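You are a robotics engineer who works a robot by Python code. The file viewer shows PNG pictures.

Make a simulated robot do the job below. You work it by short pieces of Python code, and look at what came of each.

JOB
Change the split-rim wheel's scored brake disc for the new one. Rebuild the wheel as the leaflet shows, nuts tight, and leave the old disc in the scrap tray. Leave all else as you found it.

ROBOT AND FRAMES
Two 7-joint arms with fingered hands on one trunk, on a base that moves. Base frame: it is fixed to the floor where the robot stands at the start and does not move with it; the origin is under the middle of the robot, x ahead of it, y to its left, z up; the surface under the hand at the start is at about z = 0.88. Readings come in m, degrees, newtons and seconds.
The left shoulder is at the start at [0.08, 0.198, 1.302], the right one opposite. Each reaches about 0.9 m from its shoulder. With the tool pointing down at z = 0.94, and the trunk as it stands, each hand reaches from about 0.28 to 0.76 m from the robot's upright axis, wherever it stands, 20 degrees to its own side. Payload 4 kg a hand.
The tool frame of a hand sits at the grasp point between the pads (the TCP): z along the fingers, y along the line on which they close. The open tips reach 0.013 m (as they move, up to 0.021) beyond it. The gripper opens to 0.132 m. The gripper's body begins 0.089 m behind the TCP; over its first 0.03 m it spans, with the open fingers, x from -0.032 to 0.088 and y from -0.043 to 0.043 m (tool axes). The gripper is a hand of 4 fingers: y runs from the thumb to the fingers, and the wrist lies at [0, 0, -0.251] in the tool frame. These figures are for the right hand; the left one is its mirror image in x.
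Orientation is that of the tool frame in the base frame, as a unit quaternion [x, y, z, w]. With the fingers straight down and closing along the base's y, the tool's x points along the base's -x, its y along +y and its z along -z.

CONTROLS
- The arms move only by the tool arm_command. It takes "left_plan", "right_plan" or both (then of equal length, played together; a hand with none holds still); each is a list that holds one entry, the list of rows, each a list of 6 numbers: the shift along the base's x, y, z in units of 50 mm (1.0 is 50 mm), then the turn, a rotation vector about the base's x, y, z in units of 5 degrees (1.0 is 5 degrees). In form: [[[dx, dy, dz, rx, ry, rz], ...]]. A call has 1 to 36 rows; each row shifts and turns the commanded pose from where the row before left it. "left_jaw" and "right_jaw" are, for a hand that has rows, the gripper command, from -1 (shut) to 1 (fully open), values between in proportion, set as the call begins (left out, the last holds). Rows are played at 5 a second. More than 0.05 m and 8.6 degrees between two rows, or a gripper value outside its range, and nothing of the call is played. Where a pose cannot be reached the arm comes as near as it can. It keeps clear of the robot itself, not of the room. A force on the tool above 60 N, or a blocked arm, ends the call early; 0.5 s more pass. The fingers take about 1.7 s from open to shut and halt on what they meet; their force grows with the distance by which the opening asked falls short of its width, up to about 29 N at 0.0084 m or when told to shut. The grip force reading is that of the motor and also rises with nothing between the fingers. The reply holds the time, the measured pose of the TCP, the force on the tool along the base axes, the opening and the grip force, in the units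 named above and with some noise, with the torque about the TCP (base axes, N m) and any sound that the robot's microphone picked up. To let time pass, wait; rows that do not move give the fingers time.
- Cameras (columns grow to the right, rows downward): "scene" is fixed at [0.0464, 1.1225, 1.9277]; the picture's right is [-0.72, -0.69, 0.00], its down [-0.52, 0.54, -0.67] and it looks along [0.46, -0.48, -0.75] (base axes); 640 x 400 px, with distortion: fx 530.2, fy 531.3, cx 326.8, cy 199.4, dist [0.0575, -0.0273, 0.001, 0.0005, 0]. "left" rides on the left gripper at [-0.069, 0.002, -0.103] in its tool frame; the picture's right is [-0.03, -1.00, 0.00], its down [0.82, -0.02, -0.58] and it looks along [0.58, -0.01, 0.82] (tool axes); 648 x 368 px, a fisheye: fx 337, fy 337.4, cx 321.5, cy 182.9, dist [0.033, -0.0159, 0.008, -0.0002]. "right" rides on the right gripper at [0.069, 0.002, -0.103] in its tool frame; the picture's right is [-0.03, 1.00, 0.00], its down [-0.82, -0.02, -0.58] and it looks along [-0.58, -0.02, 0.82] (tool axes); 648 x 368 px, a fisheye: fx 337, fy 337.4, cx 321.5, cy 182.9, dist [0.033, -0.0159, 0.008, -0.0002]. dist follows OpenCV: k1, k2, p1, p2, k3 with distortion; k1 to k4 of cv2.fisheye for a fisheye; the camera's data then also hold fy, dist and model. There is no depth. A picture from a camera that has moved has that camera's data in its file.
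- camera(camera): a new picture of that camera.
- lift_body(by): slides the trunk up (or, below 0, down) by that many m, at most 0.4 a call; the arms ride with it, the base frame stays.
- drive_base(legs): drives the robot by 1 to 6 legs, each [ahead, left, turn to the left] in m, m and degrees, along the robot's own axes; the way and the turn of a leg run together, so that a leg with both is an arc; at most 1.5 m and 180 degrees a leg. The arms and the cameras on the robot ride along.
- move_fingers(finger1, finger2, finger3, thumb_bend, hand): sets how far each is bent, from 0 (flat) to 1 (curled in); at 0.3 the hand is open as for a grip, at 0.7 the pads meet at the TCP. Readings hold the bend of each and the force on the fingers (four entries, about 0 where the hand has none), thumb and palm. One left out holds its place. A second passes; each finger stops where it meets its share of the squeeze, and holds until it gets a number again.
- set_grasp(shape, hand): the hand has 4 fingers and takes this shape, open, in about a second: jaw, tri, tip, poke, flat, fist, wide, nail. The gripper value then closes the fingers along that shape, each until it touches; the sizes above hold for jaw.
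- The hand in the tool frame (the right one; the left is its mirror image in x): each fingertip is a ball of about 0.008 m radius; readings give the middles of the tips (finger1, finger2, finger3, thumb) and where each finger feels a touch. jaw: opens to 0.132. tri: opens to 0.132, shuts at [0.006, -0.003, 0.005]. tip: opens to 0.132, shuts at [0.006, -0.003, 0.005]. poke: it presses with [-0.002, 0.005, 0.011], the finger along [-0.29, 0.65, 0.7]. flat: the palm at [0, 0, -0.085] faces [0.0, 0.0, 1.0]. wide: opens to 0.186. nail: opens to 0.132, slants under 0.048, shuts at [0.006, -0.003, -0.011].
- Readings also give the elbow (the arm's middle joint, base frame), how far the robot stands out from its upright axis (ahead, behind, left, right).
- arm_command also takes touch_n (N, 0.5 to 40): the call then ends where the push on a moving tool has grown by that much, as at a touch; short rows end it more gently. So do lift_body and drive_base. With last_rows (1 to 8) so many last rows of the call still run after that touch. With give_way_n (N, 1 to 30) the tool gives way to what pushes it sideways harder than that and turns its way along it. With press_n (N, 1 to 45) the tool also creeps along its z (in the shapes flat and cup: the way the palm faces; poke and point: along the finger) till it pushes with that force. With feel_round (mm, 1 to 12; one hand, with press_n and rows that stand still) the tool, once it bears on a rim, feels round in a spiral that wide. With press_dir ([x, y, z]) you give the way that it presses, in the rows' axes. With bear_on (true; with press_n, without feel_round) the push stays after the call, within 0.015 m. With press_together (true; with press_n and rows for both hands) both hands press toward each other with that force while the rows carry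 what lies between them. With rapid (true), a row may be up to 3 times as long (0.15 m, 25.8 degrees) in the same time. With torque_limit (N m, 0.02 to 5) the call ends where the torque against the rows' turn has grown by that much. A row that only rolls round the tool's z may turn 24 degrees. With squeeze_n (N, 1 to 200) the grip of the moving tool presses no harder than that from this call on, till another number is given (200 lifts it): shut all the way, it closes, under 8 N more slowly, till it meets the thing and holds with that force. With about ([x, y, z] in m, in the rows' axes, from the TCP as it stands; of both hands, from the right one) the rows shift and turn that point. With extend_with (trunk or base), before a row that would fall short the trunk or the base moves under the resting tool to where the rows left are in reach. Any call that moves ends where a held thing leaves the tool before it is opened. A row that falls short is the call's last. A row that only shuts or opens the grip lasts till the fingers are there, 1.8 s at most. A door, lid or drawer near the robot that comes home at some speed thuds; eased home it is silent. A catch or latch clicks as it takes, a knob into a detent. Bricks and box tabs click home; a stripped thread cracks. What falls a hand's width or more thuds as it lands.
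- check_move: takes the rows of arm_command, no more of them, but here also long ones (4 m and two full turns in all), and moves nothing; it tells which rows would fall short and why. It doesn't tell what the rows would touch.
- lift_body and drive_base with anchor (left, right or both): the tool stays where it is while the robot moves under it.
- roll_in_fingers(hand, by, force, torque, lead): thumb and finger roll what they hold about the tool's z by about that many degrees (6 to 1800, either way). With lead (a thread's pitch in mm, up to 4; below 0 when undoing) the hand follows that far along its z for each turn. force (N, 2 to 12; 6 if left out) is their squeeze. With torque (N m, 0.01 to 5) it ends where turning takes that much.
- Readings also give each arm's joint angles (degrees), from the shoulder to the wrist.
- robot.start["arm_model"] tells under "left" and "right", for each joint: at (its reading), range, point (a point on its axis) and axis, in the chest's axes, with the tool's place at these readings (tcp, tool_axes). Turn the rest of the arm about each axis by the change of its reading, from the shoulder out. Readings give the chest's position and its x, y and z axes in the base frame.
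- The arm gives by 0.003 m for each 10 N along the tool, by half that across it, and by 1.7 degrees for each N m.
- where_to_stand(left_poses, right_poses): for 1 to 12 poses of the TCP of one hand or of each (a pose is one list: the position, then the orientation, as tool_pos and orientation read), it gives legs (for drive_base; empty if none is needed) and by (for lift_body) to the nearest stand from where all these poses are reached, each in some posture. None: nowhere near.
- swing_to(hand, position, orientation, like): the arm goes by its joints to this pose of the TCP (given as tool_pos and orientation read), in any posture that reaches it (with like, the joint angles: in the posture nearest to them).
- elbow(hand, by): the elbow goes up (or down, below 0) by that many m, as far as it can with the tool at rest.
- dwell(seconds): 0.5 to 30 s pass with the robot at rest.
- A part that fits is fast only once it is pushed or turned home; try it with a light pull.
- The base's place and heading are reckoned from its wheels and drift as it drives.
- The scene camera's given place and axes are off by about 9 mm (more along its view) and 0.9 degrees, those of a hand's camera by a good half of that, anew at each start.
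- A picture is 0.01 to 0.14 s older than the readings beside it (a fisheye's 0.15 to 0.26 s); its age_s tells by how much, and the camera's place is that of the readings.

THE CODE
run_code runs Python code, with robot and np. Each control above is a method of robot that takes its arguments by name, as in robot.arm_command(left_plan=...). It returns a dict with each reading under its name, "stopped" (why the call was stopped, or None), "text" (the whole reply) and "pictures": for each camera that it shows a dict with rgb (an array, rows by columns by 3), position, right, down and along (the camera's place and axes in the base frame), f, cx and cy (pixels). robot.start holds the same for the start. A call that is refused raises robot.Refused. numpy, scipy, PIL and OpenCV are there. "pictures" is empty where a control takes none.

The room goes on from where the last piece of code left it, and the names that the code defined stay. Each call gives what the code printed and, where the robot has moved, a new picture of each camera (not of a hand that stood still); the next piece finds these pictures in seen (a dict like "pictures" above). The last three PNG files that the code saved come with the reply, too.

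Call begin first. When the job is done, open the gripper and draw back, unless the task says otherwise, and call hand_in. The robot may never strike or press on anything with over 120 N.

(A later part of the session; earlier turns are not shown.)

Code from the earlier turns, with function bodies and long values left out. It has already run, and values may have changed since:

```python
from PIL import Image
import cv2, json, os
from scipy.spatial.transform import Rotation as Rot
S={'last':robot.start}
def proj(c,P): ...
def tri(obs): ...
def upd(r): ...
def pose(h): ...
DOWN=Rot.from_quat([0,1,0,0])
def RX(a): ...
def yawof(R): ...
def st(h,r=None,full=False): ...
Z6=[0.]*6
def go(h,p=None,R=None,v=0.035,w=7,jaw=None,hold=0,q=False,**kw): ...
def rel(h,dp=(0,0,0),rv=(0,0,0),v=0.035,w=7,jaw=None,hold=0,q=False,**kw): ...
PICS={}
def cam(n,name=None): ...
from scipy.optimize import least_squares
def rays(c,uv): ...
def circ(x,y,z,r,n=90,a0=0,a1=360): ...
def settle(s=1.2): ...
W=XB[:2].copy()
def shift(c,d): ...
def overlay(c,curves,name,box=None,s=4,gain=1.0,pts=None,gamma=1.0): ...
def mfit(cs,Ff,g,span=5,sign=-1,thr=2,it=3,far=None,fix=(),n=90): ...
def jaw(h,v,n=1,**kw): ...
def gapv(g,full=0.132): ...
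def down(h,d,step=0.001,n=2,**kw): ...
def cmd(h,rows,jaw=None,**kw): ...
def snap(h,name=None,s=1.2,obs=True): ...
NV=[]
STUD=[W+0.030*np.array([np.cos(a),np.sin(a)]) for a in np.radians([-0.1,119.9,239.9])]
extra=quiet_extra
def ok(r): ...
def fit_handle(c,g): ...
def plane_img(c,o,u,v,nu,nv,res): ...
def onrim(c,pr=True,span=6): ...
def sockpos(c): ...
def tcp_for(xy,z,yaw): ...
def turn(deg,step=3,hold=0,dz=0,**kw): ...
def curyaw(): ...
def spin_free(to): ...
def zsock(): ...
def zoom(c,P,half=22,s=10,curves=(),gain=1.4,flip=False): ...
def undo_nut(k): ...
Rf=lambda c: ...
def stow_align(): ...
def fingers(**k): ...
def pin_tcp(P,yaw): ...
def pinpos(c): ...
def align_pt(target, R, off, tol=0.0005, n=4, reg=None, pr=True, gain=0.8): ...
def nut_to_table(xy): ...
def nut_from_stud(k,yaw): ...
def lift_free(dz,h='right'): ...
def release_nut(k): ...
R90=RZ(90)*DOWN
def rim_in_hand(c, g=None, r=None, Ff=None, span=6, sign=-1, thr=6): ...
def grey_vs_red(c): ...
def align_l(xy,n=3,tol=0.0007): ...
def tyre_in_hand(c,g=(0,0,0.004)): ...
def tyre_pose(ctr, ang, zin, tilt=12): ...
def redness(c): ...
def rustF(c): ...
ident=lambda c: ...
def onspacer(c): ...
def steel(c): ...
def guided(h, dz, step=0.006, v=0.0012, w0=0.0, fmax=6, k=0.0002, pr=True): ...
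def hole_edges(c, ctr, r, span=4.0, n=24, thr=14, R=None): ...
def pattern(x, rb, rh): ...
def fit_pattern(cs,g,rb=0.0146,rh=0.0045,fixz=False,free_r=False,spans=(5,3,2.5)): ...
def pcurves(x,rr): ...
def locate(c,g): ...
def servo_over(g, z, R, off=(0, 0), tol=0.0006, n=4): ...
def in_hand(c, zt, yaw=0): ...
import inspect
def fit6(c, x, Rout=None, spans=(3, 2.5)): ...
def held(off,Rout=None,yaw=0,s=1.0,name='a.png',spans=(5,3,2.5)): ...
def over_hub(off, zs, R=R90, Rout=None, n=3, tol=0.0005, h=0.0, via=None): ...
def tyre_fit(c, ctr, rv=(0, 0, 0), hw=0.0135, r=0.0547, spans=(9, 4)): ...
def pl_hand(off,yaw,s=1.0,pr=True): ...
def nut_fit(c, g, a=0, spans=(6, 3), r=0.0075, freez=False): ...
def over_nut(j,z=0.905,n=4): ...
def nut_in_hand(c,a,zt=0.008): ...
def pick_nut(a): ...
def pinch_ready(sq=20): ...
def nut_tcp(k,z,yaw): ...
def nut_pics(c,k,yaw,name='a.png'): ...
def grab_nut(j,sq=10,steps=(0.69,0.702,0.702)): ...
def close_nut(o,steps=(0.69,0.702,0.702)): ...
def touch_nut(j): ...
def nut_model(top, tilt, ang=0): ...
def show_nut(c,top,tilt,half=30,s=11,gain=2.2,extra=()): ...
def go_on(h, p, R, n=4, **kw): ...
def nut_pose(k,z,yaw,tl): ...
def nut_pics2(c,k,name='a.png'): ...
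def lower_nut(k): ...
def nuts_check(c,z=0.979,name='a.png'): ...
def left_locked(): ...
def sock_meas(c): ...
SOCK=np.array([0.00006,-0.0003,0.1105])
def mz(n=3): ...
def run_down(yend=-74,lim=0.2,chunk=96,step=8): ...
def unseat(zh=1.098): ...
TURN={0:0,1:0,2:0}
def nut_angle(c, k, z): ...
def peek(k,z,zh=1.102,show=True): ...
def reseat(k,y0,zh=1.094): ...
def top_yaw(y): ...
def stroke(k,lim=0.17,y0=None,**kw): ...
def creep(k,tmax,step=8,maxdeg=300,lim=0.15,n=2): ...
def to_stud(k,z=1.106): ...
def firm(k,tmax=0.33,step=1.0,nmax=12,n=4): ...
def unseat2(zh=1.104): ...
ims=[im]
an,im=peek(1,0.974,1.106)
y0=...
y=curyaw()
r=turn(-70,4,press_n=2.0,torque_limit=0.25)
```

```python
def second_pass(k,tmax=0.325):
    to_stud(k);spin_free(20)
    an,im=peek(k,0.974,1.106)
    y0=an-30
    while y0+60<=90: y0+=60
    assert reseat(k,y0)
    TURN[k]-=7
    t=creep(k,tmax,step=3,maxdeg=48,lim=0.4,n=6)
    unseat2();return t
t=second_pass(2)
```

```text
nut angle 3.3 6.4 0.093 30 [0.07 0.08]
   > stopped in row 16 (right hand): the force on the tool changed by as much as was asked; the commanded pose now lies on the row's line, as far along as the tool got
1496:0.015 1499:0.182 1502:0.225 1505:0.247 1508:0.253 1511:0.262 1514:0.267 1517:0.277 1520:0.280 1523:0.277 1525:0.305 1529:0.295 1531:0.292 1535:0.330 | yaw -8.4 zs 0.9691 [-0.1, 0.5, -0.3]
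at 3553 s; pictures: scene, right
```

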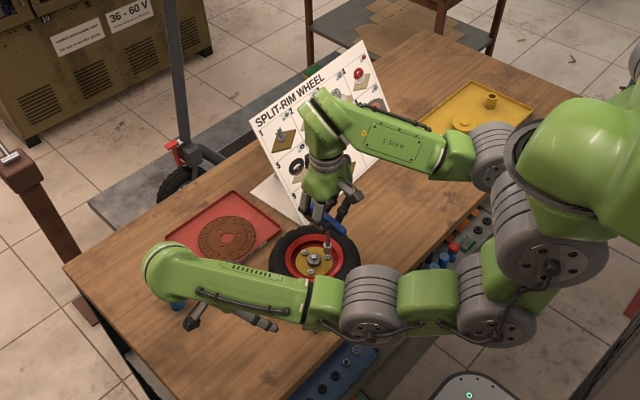

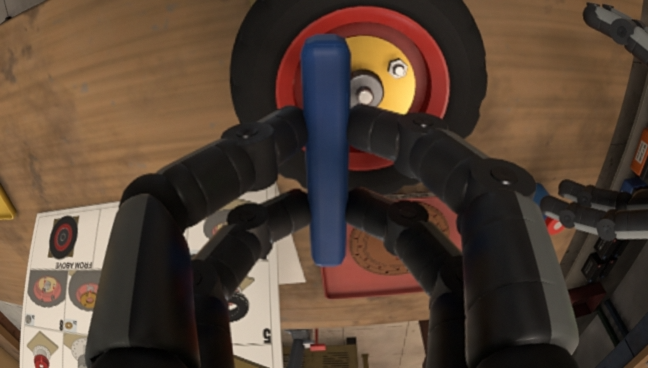

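```python
t=second_pass(0,0.315)
t=second_pass(1,0.315)
print(TURN)
print([(np.round(c_['P'],3),round(yawof(c_['R'])),c_['R'].as_matrix()[:,2].round(2)) for c_ in NV])
```

```text
nut angle 50.2 51.0 0.1 30 [-0.19  0.14]
   > stopped in row 14 (right hand): the force on the tool changed by as much as was asked; the commanded pose now lies on the row's line, as far along as the tool got
1508:0.020 1510:0.178 1513:0.190 1516:0.228 1519:0.252 1522:0.228 1525:0.265 1528:0.272 1531:0.283 1534:0.498 | yaw 51.4 zs 0.9687 [0.4, -0.2, 0.3]
   nut angle 48.9 46.5 0.094 30 [-0.17 -0.12]
   > stopped in row 15 (right hand): the force on the tool changed by as much as was asked; the commanded pose now lies on the row's line, as far along as the tool got
1513:0.005 1516:0.003 1519:0.058 1522:0.213 1524:0.257 1527:0.242 1530:0.262 1533:0.307 1536:0.287 1539:0.308 1542:0.242 1545:0.332 | yaw 43.7 zs 0.9675 [-0.6, -0.6, -0.1]
{0: np.float64(1533.5992701033545), 1: np.float64(1545.1889980842914), 2: np.float64(1534.67486651213)}
[(array([0.529, 0.652, 1.031]), 0, array([-0., -0., -1.])), (array([0.534, 0.664, 1.029]), -60, array([ 0., -0., -1.])), (array([0.534, 0.641, 1.03 ]), 60, array([-0.01,  0.  , -1.  ])), (array([0.546, 0.641, 1.029]), 120, array([-0., -0., -1.])), (array([0.551, 0.652, 1.029]), 180, array([ 0., -0., -1.])), (array([0.54 , 0.612, 1.03 ]), 90, array([ 0.  , -0.01, -1.  ])), (array([0.5  , 0.651, 1.03 ]), 0, array([-0., -0., -1.])), (array([0.53 , 0.653, 1.038]), 0, array([-0.42,  0.01, -0.91]))]
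at 3646 s; pictures: scene, right, left
```

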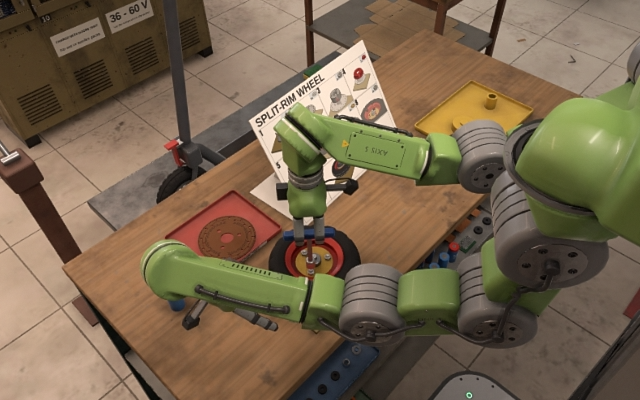

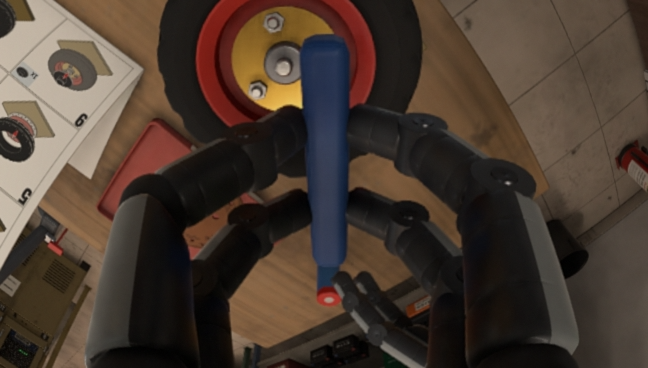

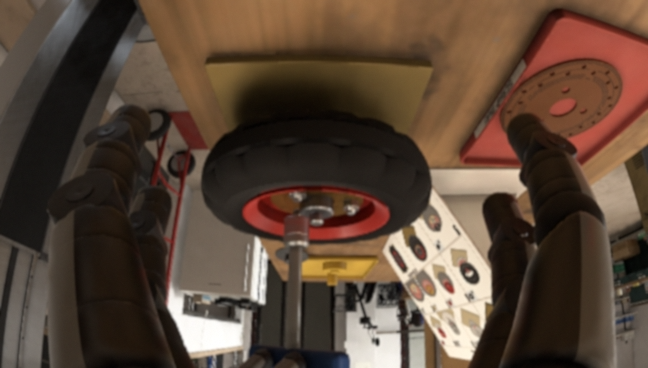

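```python
def to_seat(k,tmax=0.42):
    to_stud(k);spin_free(20)
    an,im=peek(k,0.974,1.106)
    y0=an-30
    while y0+60<=90: y0+=60
    assert reseat(k,y0)
    TURN[k]-=7
    t=creep(k,tmax,step=2,maxdeg=44,lim=0.5,n=4)
    unseat2();return t
t=to_seat(1)
t=to_seat(2)
```

```text
nut angle 22.2 21.9 0.222 30 [-0.11 -0.01]
   > stopped in row 10 (right hand): the force on the tool changed by as much as was asked; the commanded pose now lies on the row's line, as far along as the tool got
   not down at first: 0.9755
   > the right tool went since the first touch: [0.0001, 0.0023, -0.0061]
   > stopped in row 5 (right hand): it sank and bears again, or is held from two sides; the commanded pose is now the measured one
   after feeling 0.968 stopped in row 5 (right hand): it sank and bears again, or is held from two sides; the commanded pose is now the measured one
1540:0.003 1542:-0.010 1544:0.117 1546:0.253 1547:0.402 1549:0.340 1552:0.350 1553:0.335 1555:0.345 1557:0.363 1560:0.368 1561:0.382 1563:0.420 | yaw 27.1 zs 0.9681 [-0.5, 0.1, 0.3]
   nut angle 30.1 30.7 0.138 30 [-0.12  0.17]
   > stopped in row 14 (right hand): the force on the tool changed by as much as was asked; the commanded pose now lies on the row's line, as far along as the tool got
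1529:-0.013 1531:0.013 1533:0.015 1535:0.128 1537:0.272 1539:0.348 1541:0.550 | yaw 46.4 zs 0.9682 [-0.4, -0.3, -0.7]
at 3722 s; pictures: scene, right, left
```

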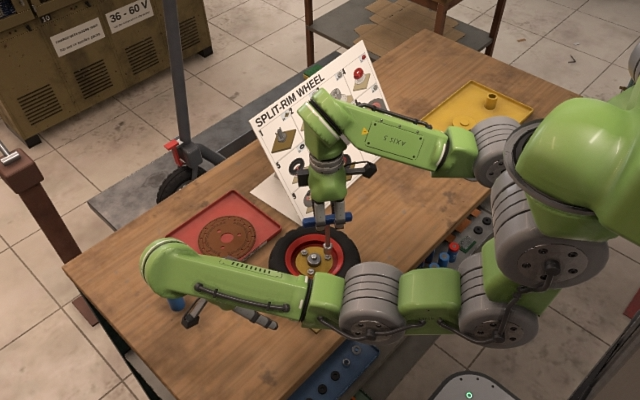

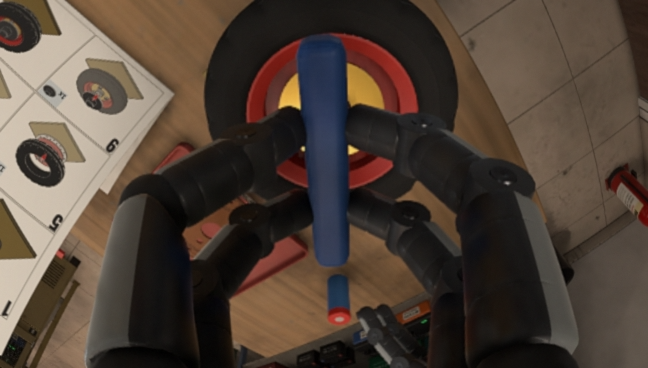

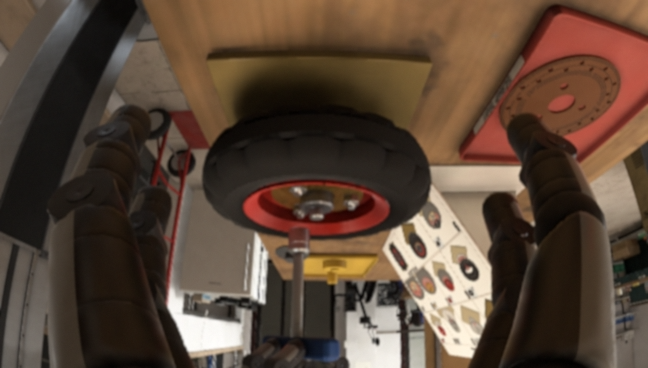

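```python
ok(rel('right',(0,0,1.12-pose('right')[0][2]),v=0.008,q=True));spin_free(0)
c=snap('right',s=0.8);y,sd=fit_handle(c,[*(c['P'][:2]),c['P'][2]-0.005,0]);print('handle in hand',(y[:2]-c['P'][:2])*1000,y[2]-yawof(c['R']),sd)
# socket offset again after the hard turns
p,R=tcp_for(STUD[0],1.102,0);ok(go('right',p,R,v=0.01,q=True))
CL0=onrim(snap('left',s=0.5),pr=False)
rows=[]
for yaw in (0,60,120,180,90,-50):
    spin_free(yaw);c=onrim(snap('right',s=0.8),pr=False);u,m,sh=sock_meas(c);rows.append((c['R'],u,m))
for j in (0,2):
    A=np.array([[R_.apply([1,0,0])@u,R_.apply([0,1,0])@u,1] for R_,u,m in rows]);b=np.array([m[j] for _,_,m in rows]);x=np.linalg.lstsq(A,b,rcond=None)[0];print((x*1000).round(2),((A@x-b)*1000).round(2))
spin_free(0)
```

```text
handle in hand [ 0.9695 -0.4209] 1.2589701922207137 1.939402188240935
[0.24 0.06 0.37] [-0.06  0.11 -0.3   0.13  0.14 -0.02]
[-0.14  0.29  0.71] [ 0.    0.03 -0.34  0.15  0.22 -0.06]
at 3750 s; pictures: scene, right
```

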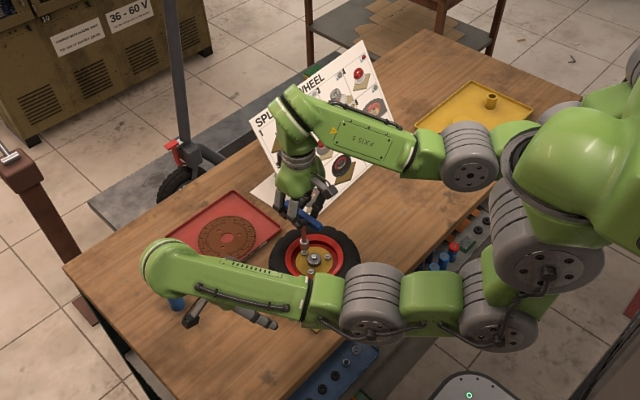

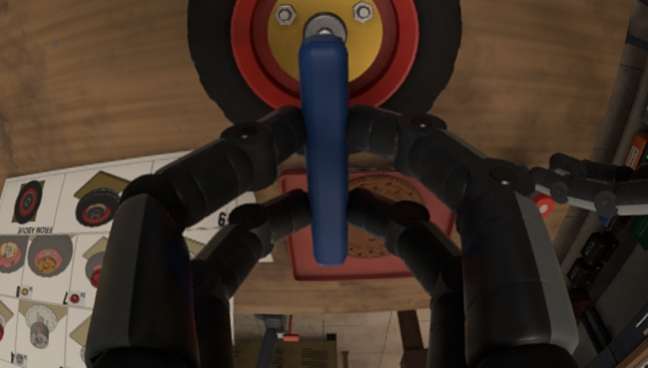

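```python
SOCK=SOCK+[0.0001,0.00015,0]
ok(rel('right',(0,0,1.12-pose('right')[0][2]),v=0.008,q=True))
ok(go('right',[0.60,0.45,1.12],DOWN,q=True));ok(go('right',[0.62,0.2,1.12],DOWN,q=True));ok(go('right',[0.58,-0.12,1.11],DOWN,q=True))
HOLD=np.array([0.5912,-0.1593])
stow_align()
r=down('right',0.012,0.0008,2.0)
if not r['stopped']:
    g=guided('right',-0.028,step=0.007,v=0.0015,w0=-1.4,fmax=2.5)
    if g: r=down('right',0.012,0.0007,2.5)
c=snap('right',s=0.6,obs=False);print(c['P'],c['F'])
```

```text
[0.37 0.47] [ 0.5911 -0.1599  1.0398]
   > stopped in row 12 (right hand): the force on the tool changed by as much as was asked; the commanded pose now lies on the row's line, as far along as the tool got
t=3765 R p=[ 0.5898 -0.1604  1.0353] yaw=0.2 z=[-0.     0.004 -1.   ] F=[0.3, -0.1, -1.3] M=[0.0, 0.0, 0.0] gap=0.015 grip=28.7 ff=[27.0, 26.1, 26.0, 0.1, 27.1, 0.0] STOP=stopped in row 12 (right hand): the force on the tool changed by as much as was asked; the commanded pose now lies on the row's line, as far along as the tool got
[ 0.5908 -0.1603  1.0352] [-0.31 -0.24 -1.15]
at 3766 s; pictures: scene, right
```

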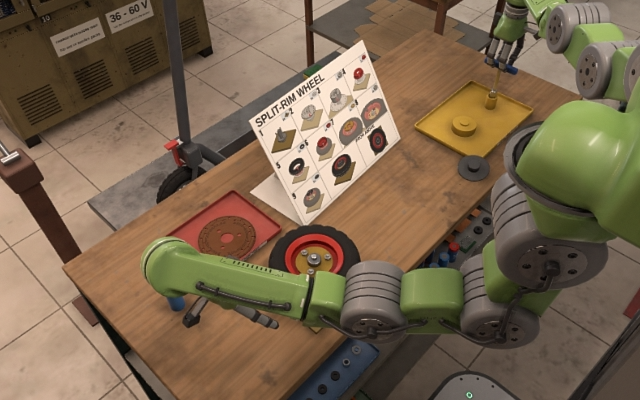

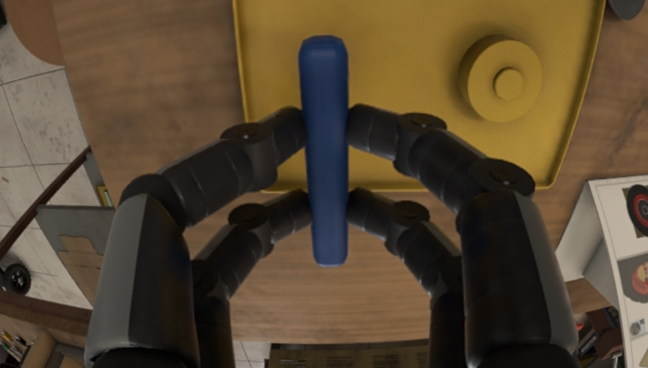

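```python
ok(rel('right',(0,0,0.004),v=0.002,q=True))
c=snap('right',s=1.0);c0=PICS['wr_held']
def tray_shift(c0,c):
    o=np.array([0.59,-0.03,0.90]);a=plane_img(c0,o,np.array([0,1,0.]),np.array([1,0,0.]),240,240,0.0003).astype(np.float32).mean(2);b=plane_img(c,o,np.array([0,1,0.]),np.array([1,0,0.]),240,240,0.0003).astype(np.float32).mean(2)
    M=np.eye(2,3,dtype=np.float32);cc,M=cv2.findTransformECC(a,b,M,cv2.MOTION_TRANSLATION,(cv2.TERM_CRITERIA_EPS|cv2.TERM_CRITERIA_COUNT,100,1e-6),None,3)
    return np.array([M[1,2],M[0,2]])*0.0003,cc,np.hstack([a,b])
sh,cc,im=tray_shift(c0,c);Image.fromarray(im.astype(np.uint8)).resize((960,480)).save('a.png')
print('apparent shift of the tray',sh*1000,cc)
print('out',c0['P']+c0['R'].apply([0.00006,-0.0003,0.1105]),'now',sockpos(c),'now corrected',sockpos(c)[:2]-sh)
```

```text
apparent shift of the tray [-0.2938 -0.2872] 0.9972889122583829
out [ 0.5924 -0.1606  0.931 ] now [ 0.5906 -0.1606  0.9282] now corrected [ 0.5909 -0.1603]
at 3768 s; pictures: scene, right, a.png
```

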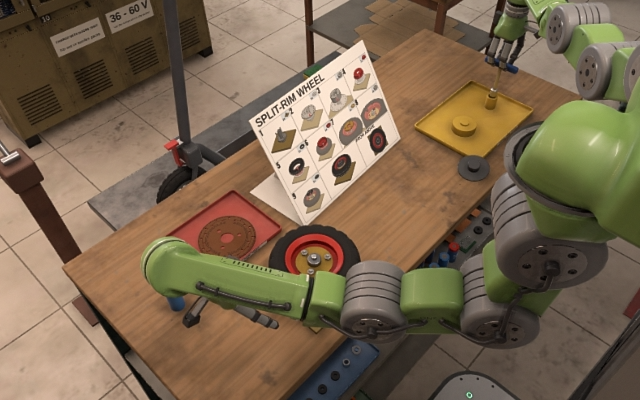

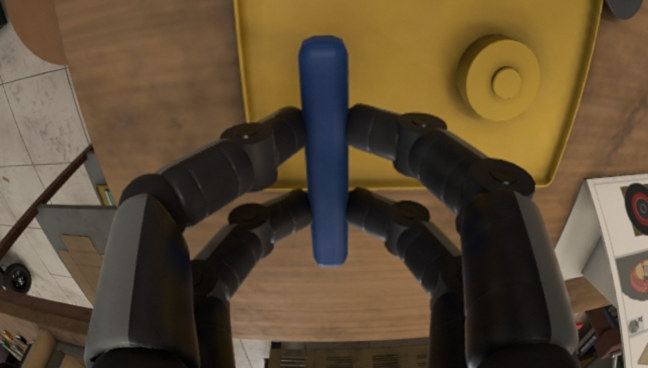

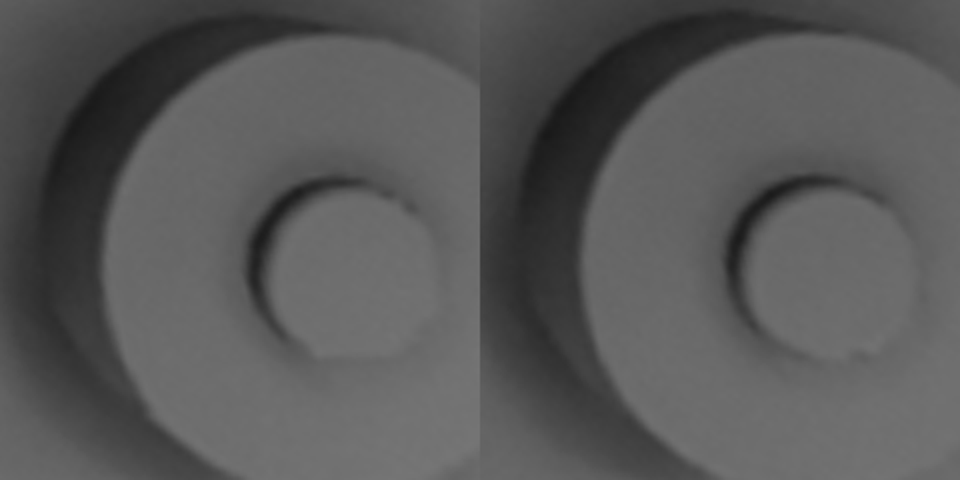

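```python
ok(rel('right',(0.0007,0.0011,0),q=True))
c=snap('right',s=1.0);sh,cc,im=tray_shift(c0,c);print(sockpos(c)[:2]-sh)
r=down('right',0.012,0.0008,2.0)
if not r['stopped']:
    g=guided('right',-0.028,step=0.007,v=0.0015,w0=-1.4,fmax=2.5)
    if g: r=down('right',0.012,0.0007,2.5)
c=snap('right',s=0.6,obs=False);print(c['P'],c['F'])
```

```text
[ 0.5914 -0.1601]
   > stopped in row 6 (right hand): the force on the tool changed by as much as was asked; the commanded pose now lies on the row's line, as far along as the tool got
t=3771 R p=[ 0.5912 -0.1589  1.0361] yaw=0.2 z=[ 0.002  0.004 -1.   ] F=[-0.8, 0.6, 0.0] M=[0.03, -0.01, 0.01] gap=0.015 grip=28.6 ff=[27.2, 26.4, 26.2, 0.1, 27.2, 0.1] STOP=stopped in row 6 (right hand): the force on the tool changed by as much as was asked; the commanded pose now lies on the row's line, as far along as the tool got
[ 0.5926 -0.1596  1.036 ] [ 0.27 -0.23  0.5 ]
at 3771 s; pictures: scene
```

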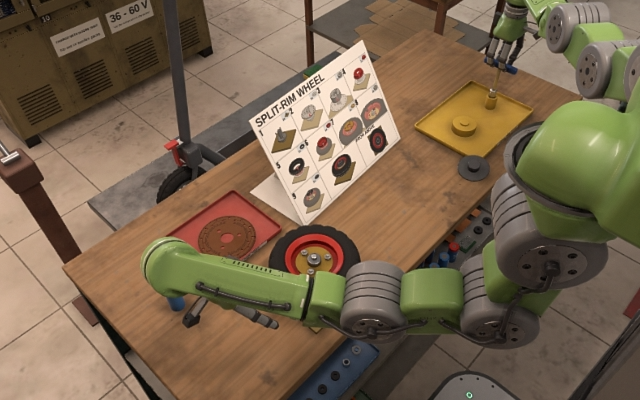

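```python
r=cmd('right',[Z6]*5,press_n=3,feel_round=3);st('right')
c=snap('right',s=0.6,obs=False);print(c['P'],c['F'])
```

```text
> the right tool went since the first touch: [-0.0009, 0.0001, -0.04]
   > stopped in row 5 (right hand): it sank and bears again, or is held from two sides; the commanded pose is now the measured one
t=3781 R p=[ 0.5914 -0.1595  0.9957] yaw=0.1 z=[-0.006  0.014 -1.   ] F=[-1.6, 0.0, 1.1] M=[-0.01, 0.05, -0.02] gap=0.015 grip=28.8 ff=[27.8, 26.2, 26.2, 0.1, 27.7, 0.0] STOP=stopped in row 5 (right hand): it sank and bears again, or is held from two sides; the commanded pose is now the measured one
[ 0.5912 -0.1601  0.9956] [-0.49  0.41  1.55]
at 3781 s; pictures: scene, right
```

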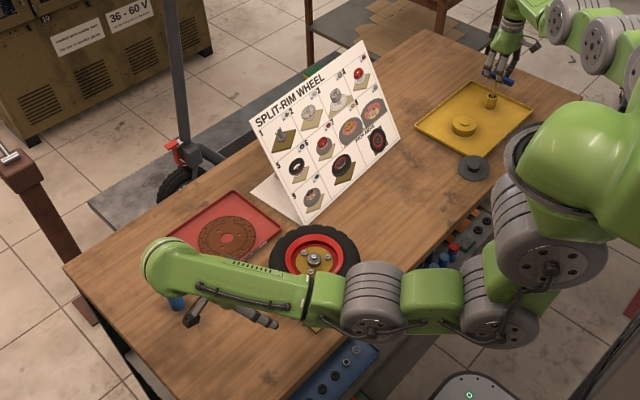

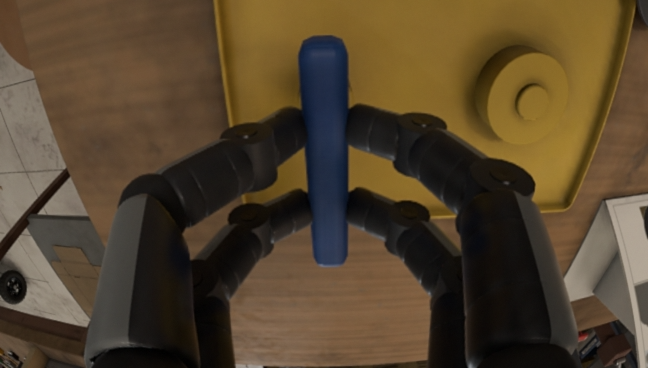

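```python
r=jaw('right',gapv(0.05),3);settle(0.6);st('right')
lift_free(0.02)
ok(rel('right',(0,0,1.045-pose('right')[0][2]),v=0.008,q=True))
c=snap('right','wr_back',s=1.0);y,sd=fit_handle(c,[0.5917,-0.1592,0.9895,2]);print('handle',y,sd)
ok(go('right',[0.585,-0.10,1.06],DOWN,q=True));jaw('right',1,1)
ok(go('right',[0.56,0.3,1.06],DOWN,q=True));ok(go('right',[0.53,0.6,1.06],DOWN,q=True))
NV2={}
for i in (6,0,2,5):
    c0=NV[i];ok(go('right',c0['P']+[0,0,0.015],c0['R'],q=True));ok(go('right',c0['P'],c0['R'],v=0.008,q=True));NV2[i]=onrim(snap('right',s=1.0))
ok(rel('right',(0,0,0.02),q=True))
rowsI=[]
for cc_ in (onrim(NV[5],pr=False),NV2[5]):
    rowsI.append(np.hstack([zoom(cc_,[*STUD[k],0.974],20,12,gain=1.2,curves=[circ(*STUD[k],0.974,0.0065,36),circ(*STUD[k],0.9774,0.003,16)]) for k in range(3)]))
Image.fromarray(np.vstack(rowsI)).save('a.png')
```

```text
t=3784 R p=[ 0.5914 -0.161   0.9949] yaw=0.1 z=[-0.004  0.012 -1.   ] F=[-0.1, -0.4, -0.4] M=[0.01, 0.05, -0.02] gap=0.0497 grip=0.0 ff=[0.0, 0.1, 0.0, 0.1, 0.0, 0.0]
handle [ 0.5921 -0.1593  0.7435] 1.0678481273671612
reg [ 0.71 -0.63  0.21] 90 0.053 TCP [0.5004 0.6503 1.031 ]
reg [-0.07 -0.07  0.69] 90 0.032 TCP [0.53   0.653  1.0322]
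reg [-0.26  0.57 -0.58] 90 0.063 TCP [0.5329 0.6418 1.0298]
reg [0.78 0.36 0.91] 90 0.071 TCP [0.5397 0.6122 1.0301]
at 3810 s; pictures: scene, right, a.png
```

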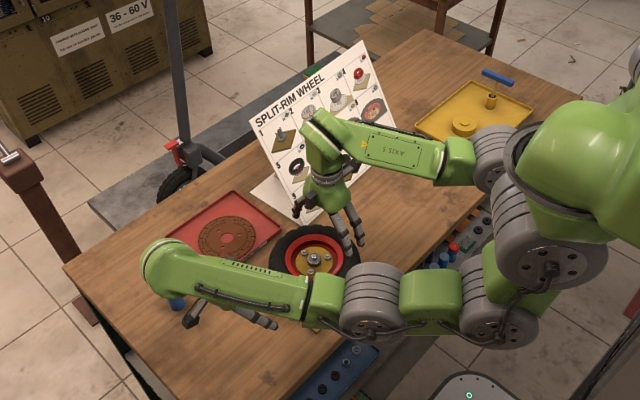

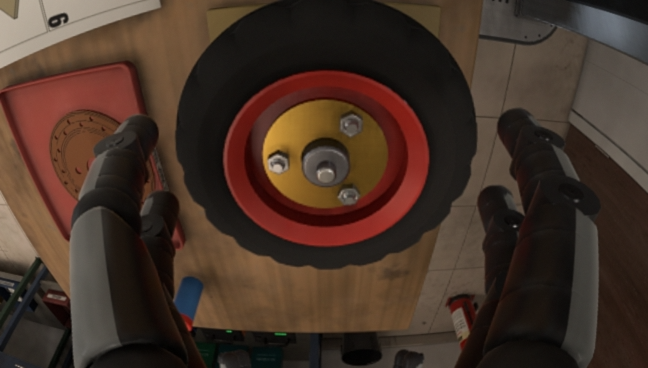

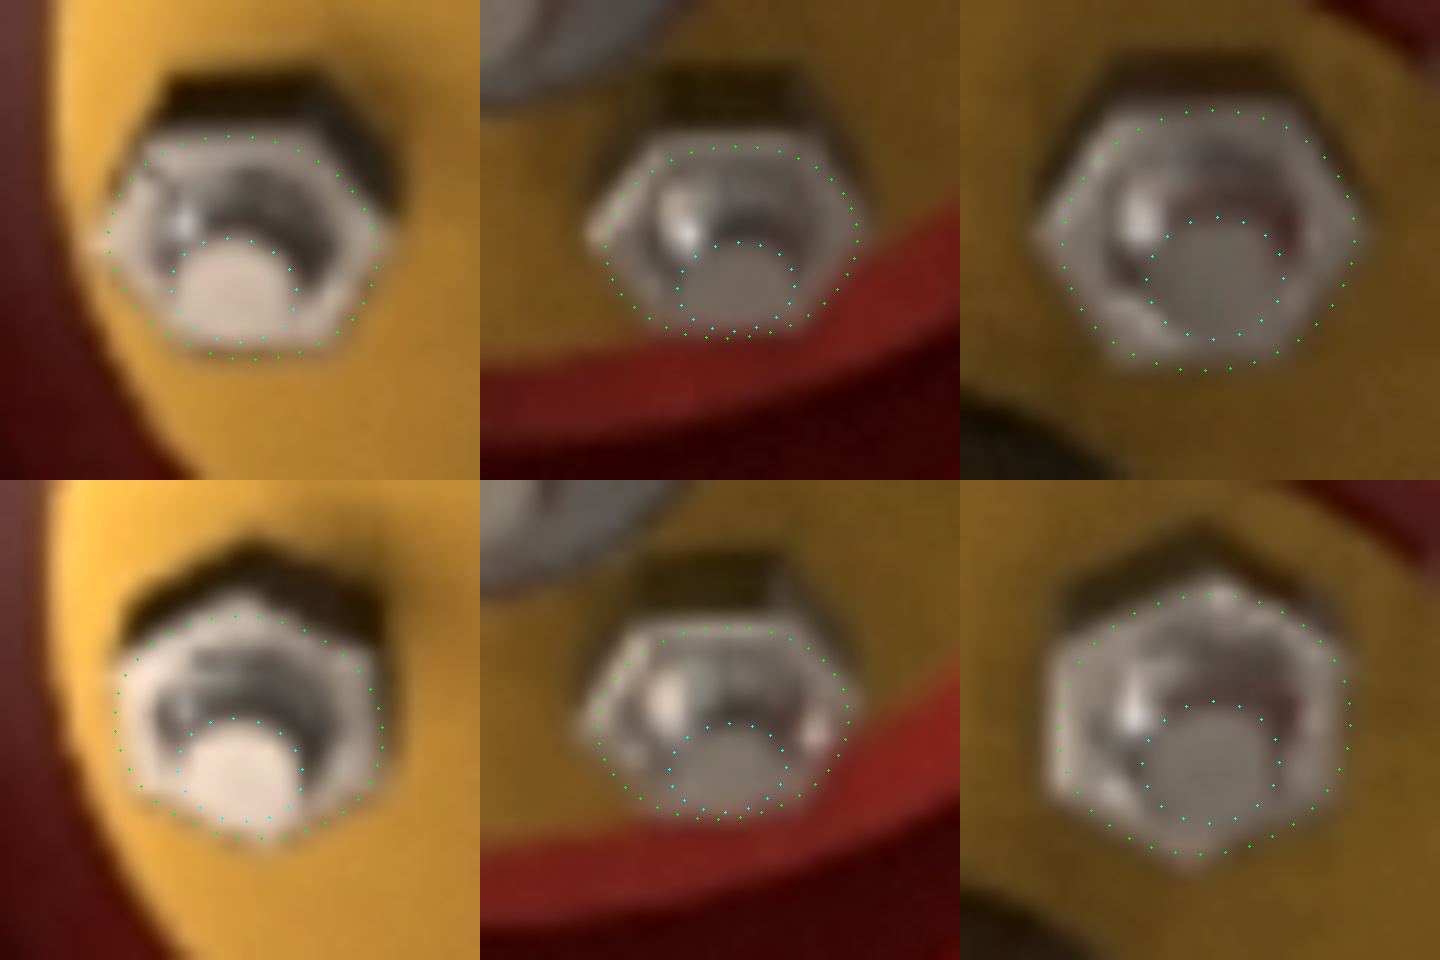

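```python
def nut_z(c,k):
    an,a0,m,n,P=nut_angle(c,k,0.974);d=np.r_[STUD[k],0.974]-c['position'];h=np.linalg.norm(d[:2]);u=d[:2]/h
    return ((P[:2]-STUD[k])@u)*(-d[2])/h*1000,h/-d[2],an,m
for k in range(3):
    o=[]
    for i in NV2:
        try:
            a=nut_z(onrim(NV[i],pr=False),k);b=nut_z(NV2[i],k)
            if a[1]>0.45: o.append((i,round(a[0],2),round(b[0],2),round(b[0]-a[0],2),round(a[2]),round(b[2])))
        except Exception as e: pass
    print(k,[tuple(map(float,x)) for x in o])
```

```text
0 [(6.0, -0.44, -0.38, 0.05, 59.0, 29.0), (0.0, -0.41, -0.52, -0.11, 59.0, 29.0), (2.0, -0.69, -0.09, 0.6, 60.0, 33.0), (5.0, -1.05, -0.68, 0.37, 59.0, 29.0)]
1 [(6.0, -0.66, -0.7, -0.03, 59.0, 5.0), (2.0, -1.12, -0.71, 0.41, 59.0, 4.0), (5.0, -0.99, -0.73, 0.26, 59.0, 6.0)]
2 [(6.0, -0.33, -0.49, -0.16, 60.0, 27.0), (5.0, -1.05, -0.56, 0.49, 1.0, 28.0)]
at 3810 s; pictures: none, as the robot has not moved
```

```python
def post_shift(a,b):
    o=np.array([*W,0.981]);U=np.array([1,0,0.]);V=np.array([0,1,0.])
    A=plane_img(a,o,U,V,300,300,0.0001).astype(np.float32)[...,2];B_=plane_img(b,o,U,V,300,300,0.0001).astype(np.float32)[...,2]
    g=lambda x:cv2.GaussianBlur(x,(0,0),3)-cv2.GaussianBlur(x,(0,0),14)
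    M=np.eye(2,3,dtype=np.float32);cc,M=cv2.findTransformECC(g(A),g(B_),M,cv2.MOTION_TRANSLATION,(cv2.TERM_CRITERIA_EPS|cv2.TERM_CRITERIA_COUNT,100,1e-6),None,1)
    return M[:,2]*0.0001,cc
res={0:[],1:[],2:[]}
for i in NV2:
    a=onrim(NV[i],pr=False);b=NV2[i];sh,cc=post_shift(a,b);b2=shift(b,np.r_[-sh,0]);print(i,(sh*1000).round(2),round(cc,3))
    for k in range(3):
        za=nut_z(a,k);zb=nut_z(b2,k)
        if za[1]>0.45: res[k].append(round(float(zb[0]-za[0]),2))
print(res)
```

```text
6 [0.12 0.19] 0.945
0 [0.08 0.2 ] 0.959
2 [0.07 0.34] 0.972
5 [0.05 0.27] 0.953
{0: [-0.09, -0.23, 0.15, -0.01], 1: [-0.3, -0.13, -0.04], 2: [-0.24, 0.01]}
at 3810 s; pictures: none, as the robot has not moved
```

```python
jaw('right',gapv(0.045),1,squeeze_n=15)
ok(go('right',[0.52,0.40,1.04],R90,q=True))
ok(go('right',[0.462,0.15,1.0],R90,q=True))
ok(go('right',[0.460,0.144,0.945],R90,v=0.015,q=True))
c=snap('right','cap1',s=1.0);st('right')
Ff=lambda c:c['rgb'][...,2].astype(float)-c['rgb'][...,0]
g,m,n=mfit([c],Ff,[0.460,0.144,0.8845,0.040],span=10,thr=2,fix=(2,));print(g,m,n)
overlay(c,[circ(*g),circ(g[0],g[1],0.9035,0.013,40)],'a.png',None,2.2,gain=1.5)
```

```text
t=3819 R p=[0.4598 0.1438 0.9455] yaw=90.2 z=[ 0.001  0.007 -1.   ] F=[0.0, -0.1, -0.2] M=[-0.04, -0.01, 0.0] gap=0.0449 grip=0.0 ff=[0.1, 0.1, 0.0, 0.0, 0.0, 0.0]
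[0.4801 0.0994 0.8845 0.0446] 0.262 51
at 3819 s; pictures: scene, right, a.png
```

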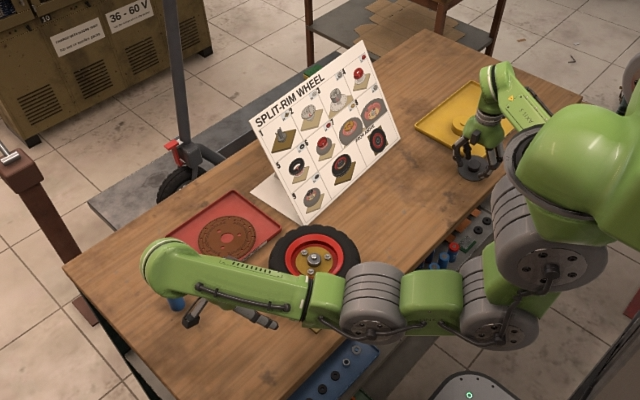

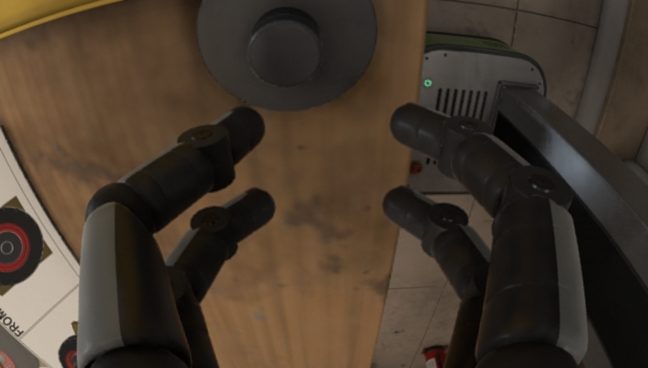

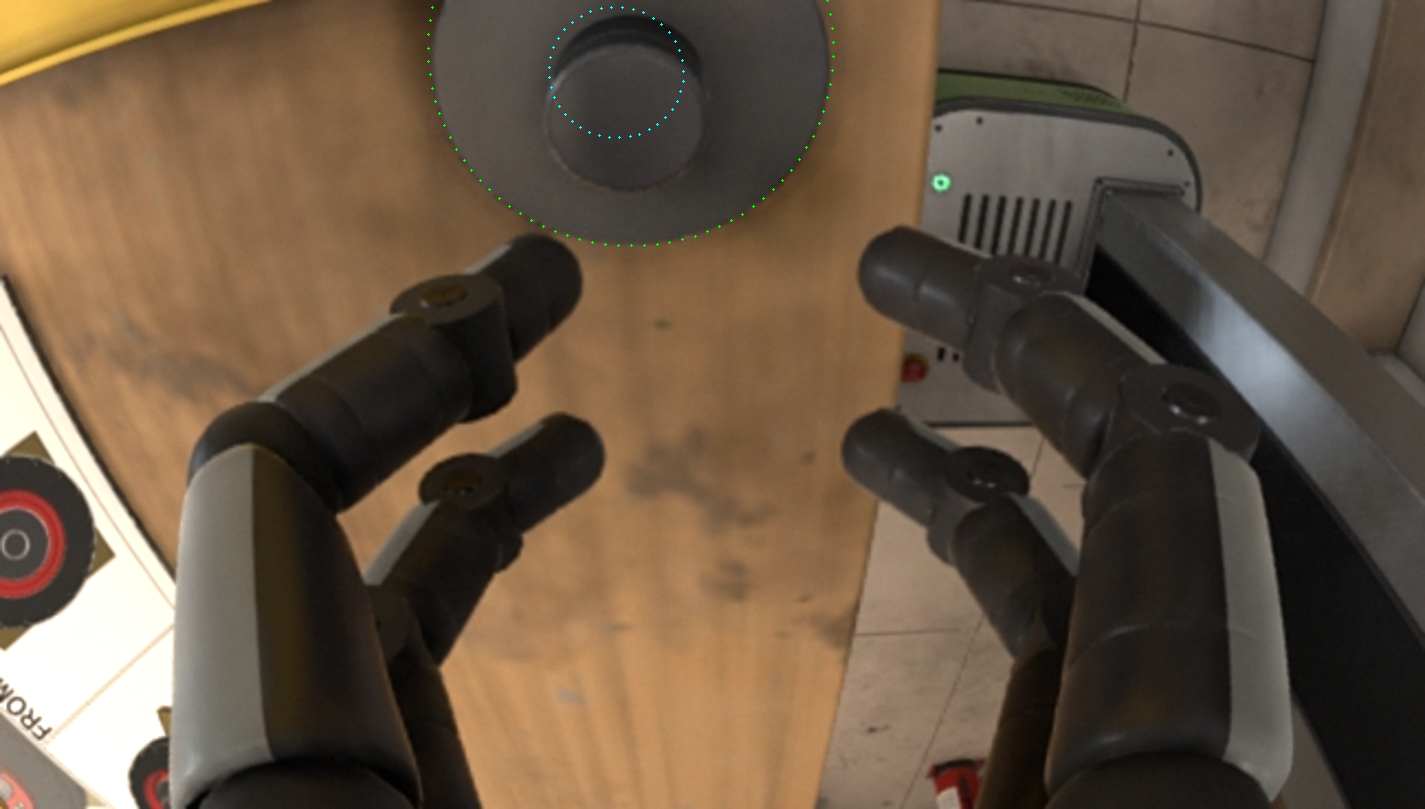

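```python
ok(go('right',[0.478,0.085,0.945],R90,v=0.015,q=True));ca=snap('right','cap2',s=1.0)
ok(go('right',[0.478,0.102,0.925],R90,v=0.01,q=True));cb=snap('right','cap3',s=1.0)
g,m,n=mfit([c,ca,cb],Ff,[0.4785,0.102,0.8845,0.043],span=8,thr=2,far=(-100,100));print(g,m,n)
gk,m,n=mfit([c,ca,cb],lambda c:c['rgb'].astype(float).mean(2),[g[0],g[1],0.9035,0.015],span=6,thr=1,sign=0);print(gk,m,n)
Image.fromarray(np.hstack([zoom(x,[g[0],g[1],0.89],115,3,gain=1.8,curves=[circ(*g),circ(*gk,40)]) for x in (ca,cb)])).save('a.png')
```

```text
[0.4802 0.0971 0.8858 0.046 ] 0.198 188
[0.4795 0.0976 0.9055 0.0138] 0.315 107
at 3823 s; pictures: scene, right, a.png
```

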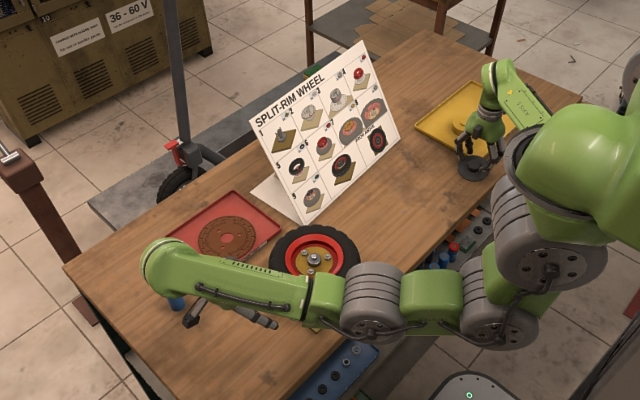

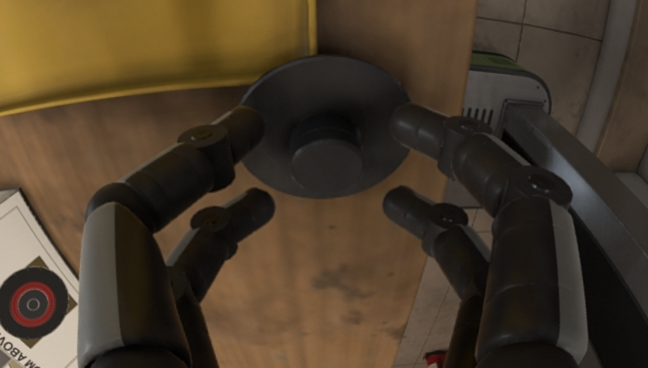

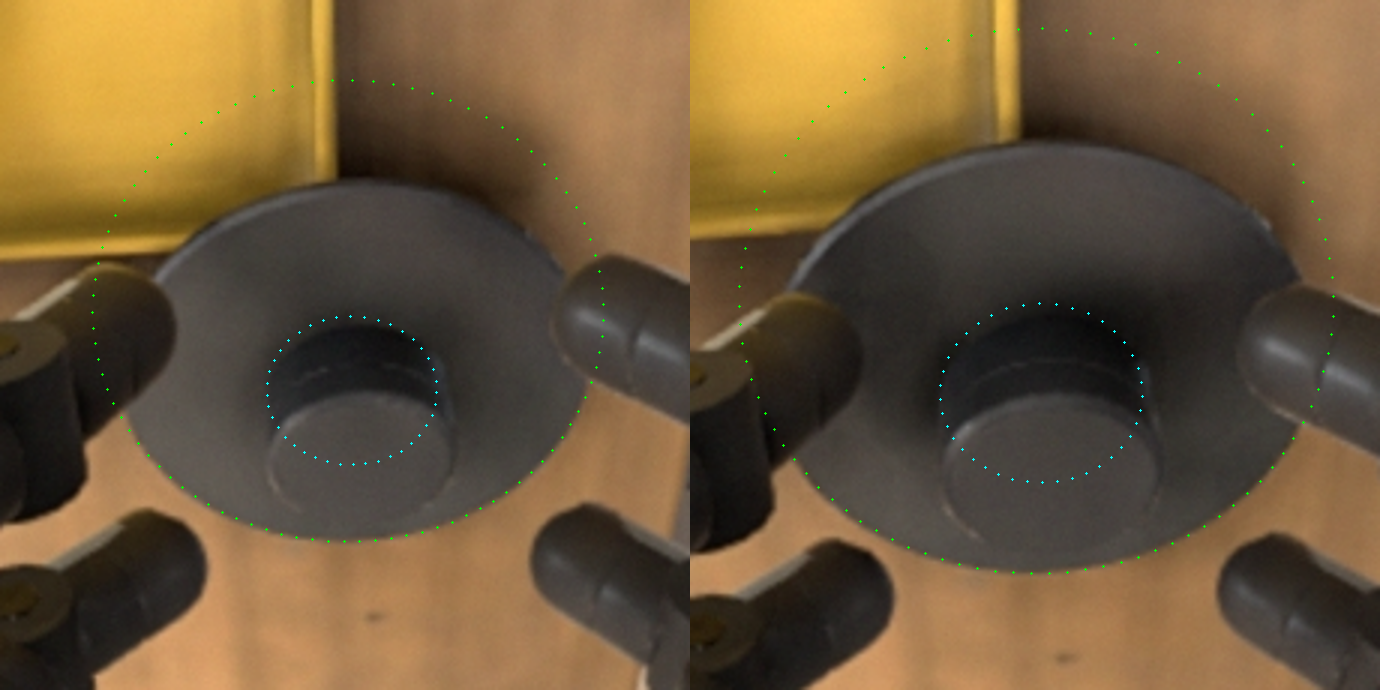

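```python
print(list(PICS.keys()))
def cap_rings(y):
    Rp=Rot.from_rotvec([y[3],y[4],0]);return Rp,[(y[:3],y[5]),(y[:3]+Rp.apply([0,0,y[7]]),y[6])]
def cap_fit(cs,y,spans=(14,8,4,3),free=(0,1,2,3,4,5,6,7),thr=(8,2)):
    y=np.array(y,float);free=list(free)
    for sp_ in spans:
        Rp,rg=cap_rings(y)
        D=[(c_['position'],k,rays(c_,e)) for c_ in cs for k,(o,r) in enumerate(rg) for e in [hole_edges(c_,o,r,span=sp_ if k==0 else min(sp_,6),n=90 if k==0 else 40,R=Rp,thr=thr[k])] if len(e)]
        def f(w):
            x=y.copy();x[free]=w;Rp,rg=cap_rings(x);nz=Rp.apply([0,0,1]);o=[]
            for p,k,d in D:
                P=p+d*(((rg[k][0]-p)@nz)/(d@nz))[:,None];o.append((np.linalg.norm(P-rg[k][0],axis=1)-rg[k][1])*1000)
            return np.concatenate(o)
        s=least_squares(f,y[free],loss='cauchy',f_scale=0.3,x_scale=np.array([.001]*3+[.01]*2+[.001]*3)[free]);y[free]=s.x
    Rp,rg=cap_rings(y)
    return y,round(float(np.median(np.abs(s.fun))),3),len(s.fun),[o+Rp.apply(circ(0,0,0,r,60)) for o,r in rg]
c1=PICS['cap1']
# knob top by hand-picked centres
def zc(c_,ctr,half,s,u,v):
    u0,v0=proj(c_,[ctr])[0];return int(round(u0))-half+(u+.5)/s-.5,int(round(v0))-half+(v+.5)/s-.5
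ctr_=[g[0],g[1],0.89]
Pk,res=tri([(c1,627/2.2,117/2.2),(ca,*zc(ca,ctr_,115,3,361,462)),(cb,*zc(cb,ctr_,115,3,1052-690,478))]);print(Pk,res)
y0=np.r_[Pk-RX(-14).apply([0,0,0.019]),np.radians(-14),0,0.04,0.014,0.019]
yc,m,n,cur=cap_fit([c1,ca,cb],y0);print(yc,np.degrees(yc[3:5]),m,n)
Image.fromarray(np.hstack([zoom(x,yc[:3],115,3,gain=1.8,curves=cur) for x in (ca,cb)])).save('a.png')
```

```text
['l0', 'l1', 'wr0', 'w0', 'sc0', 'd0', 'l2', 'w1', 'capgrip', 'capheld', 'capdown', 'wgrip', 'wrback', 'nuthold_test', 'plateheld', 'platedown', 'rimU_on', 'rimUheld', 'rimUdown', 'tyredown', 'rimLgrip', 'rimLheld', 'rimLdown', 'spgrip', 'spheld', 'spdown', 'oldgrip', 'scrap', 'nd1', 'newdisc_seated', 'rimL_seated', 'tyre_top1', 'tyre_pre', 'tyre_up', 'tyre_over', 'tyre_over_r', 'tyre_down', 'tyre_seated', 'rimU_seated', 'plate_seated', 'nuts_view', 'nailshape', 'nut0_on', 'nut1_on', 'nuts_on', 'wr1', 'wr_held', 'wr_back', 'cap1', 'cap2', 'cap3']
[0.4778 0.1066 0.9117] [0.0006, 0.0003, 0.0003]
[ 0.4788  0.1034  0.893  -0.2124 -0.0505  0.0416  0.0155  0.0185] [-12.1683  -2.8961] 0.211 321
at 3823 s; pictures: a.png
```

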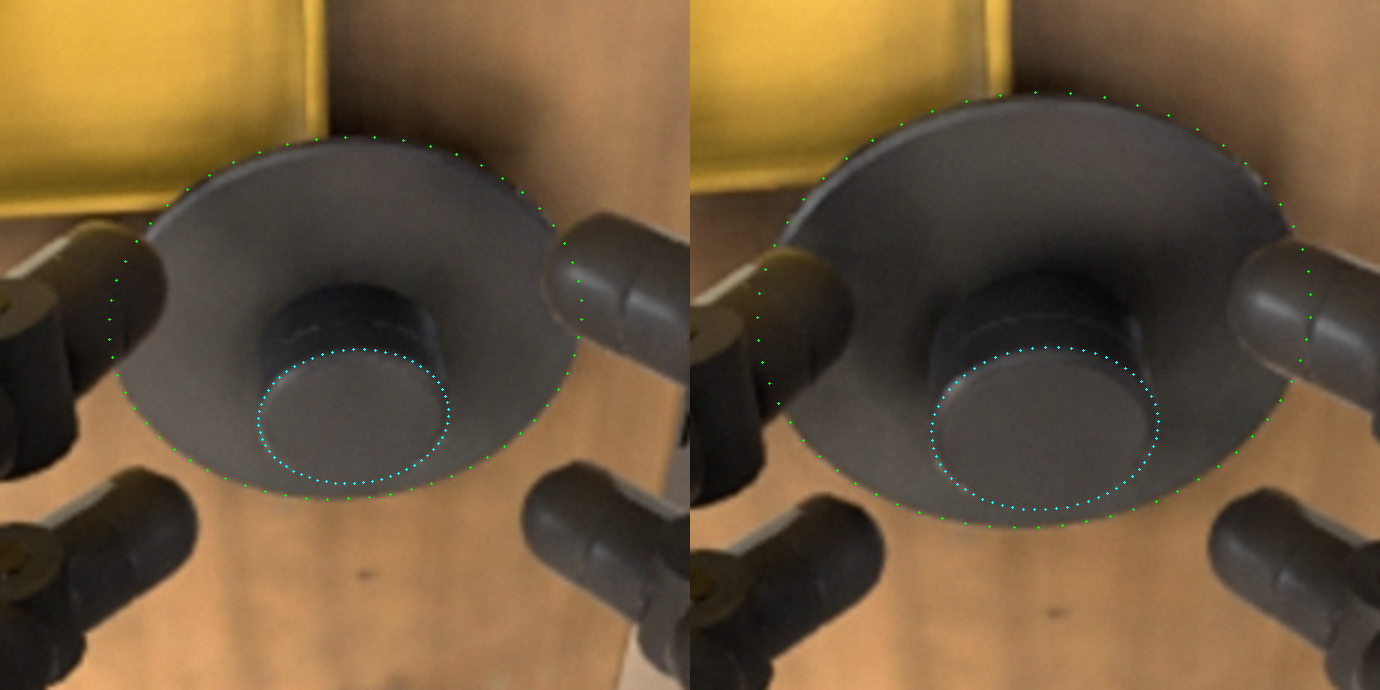

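```python
ims=[]
for nme in ('capdown','nuthold_test','wgrip','rimLdown','capheld','capgrip'):
    c_=PICS[nme];print(nme,c_.get('P'),c_.get('h'),round(yawof(c_['R'])) if 'R' in c_ else None)
    im=overlay(c_,[circ(0.460,0.144,0.8845,0.0416,40),cur[0]],None,None,1.0,gain=1.4);ims.append(im)
Image.fromarray(np.vstack([np.hstack(ims[0:2]),np.hstack(ims[2:4]),np.hstack(ims[4:6])])).save('a.png')
s0=PICS['sc0'];s1=cam('scene')
Image.fromarray(np.hstack([overlay(x,[],None,(400,60,560,200),4) for x in (s0,s1)])).save('b.png')
```

```text
capdown [0.4603 0.1451 0.9611] right 0
nuthold_test [0.6276 0.2116 0.9048] right 0
wgrip [ 0.5929 -0.1592  0.9968] right 0
rimLdown [0.4769 0.2909 0.9545] right 90
capheld [0.5399 0.6536 1.0573] right 0
capgrip [0.5407 0.652  0.9984] right 0
at 3823 s; pictures: a.png, b.png
```

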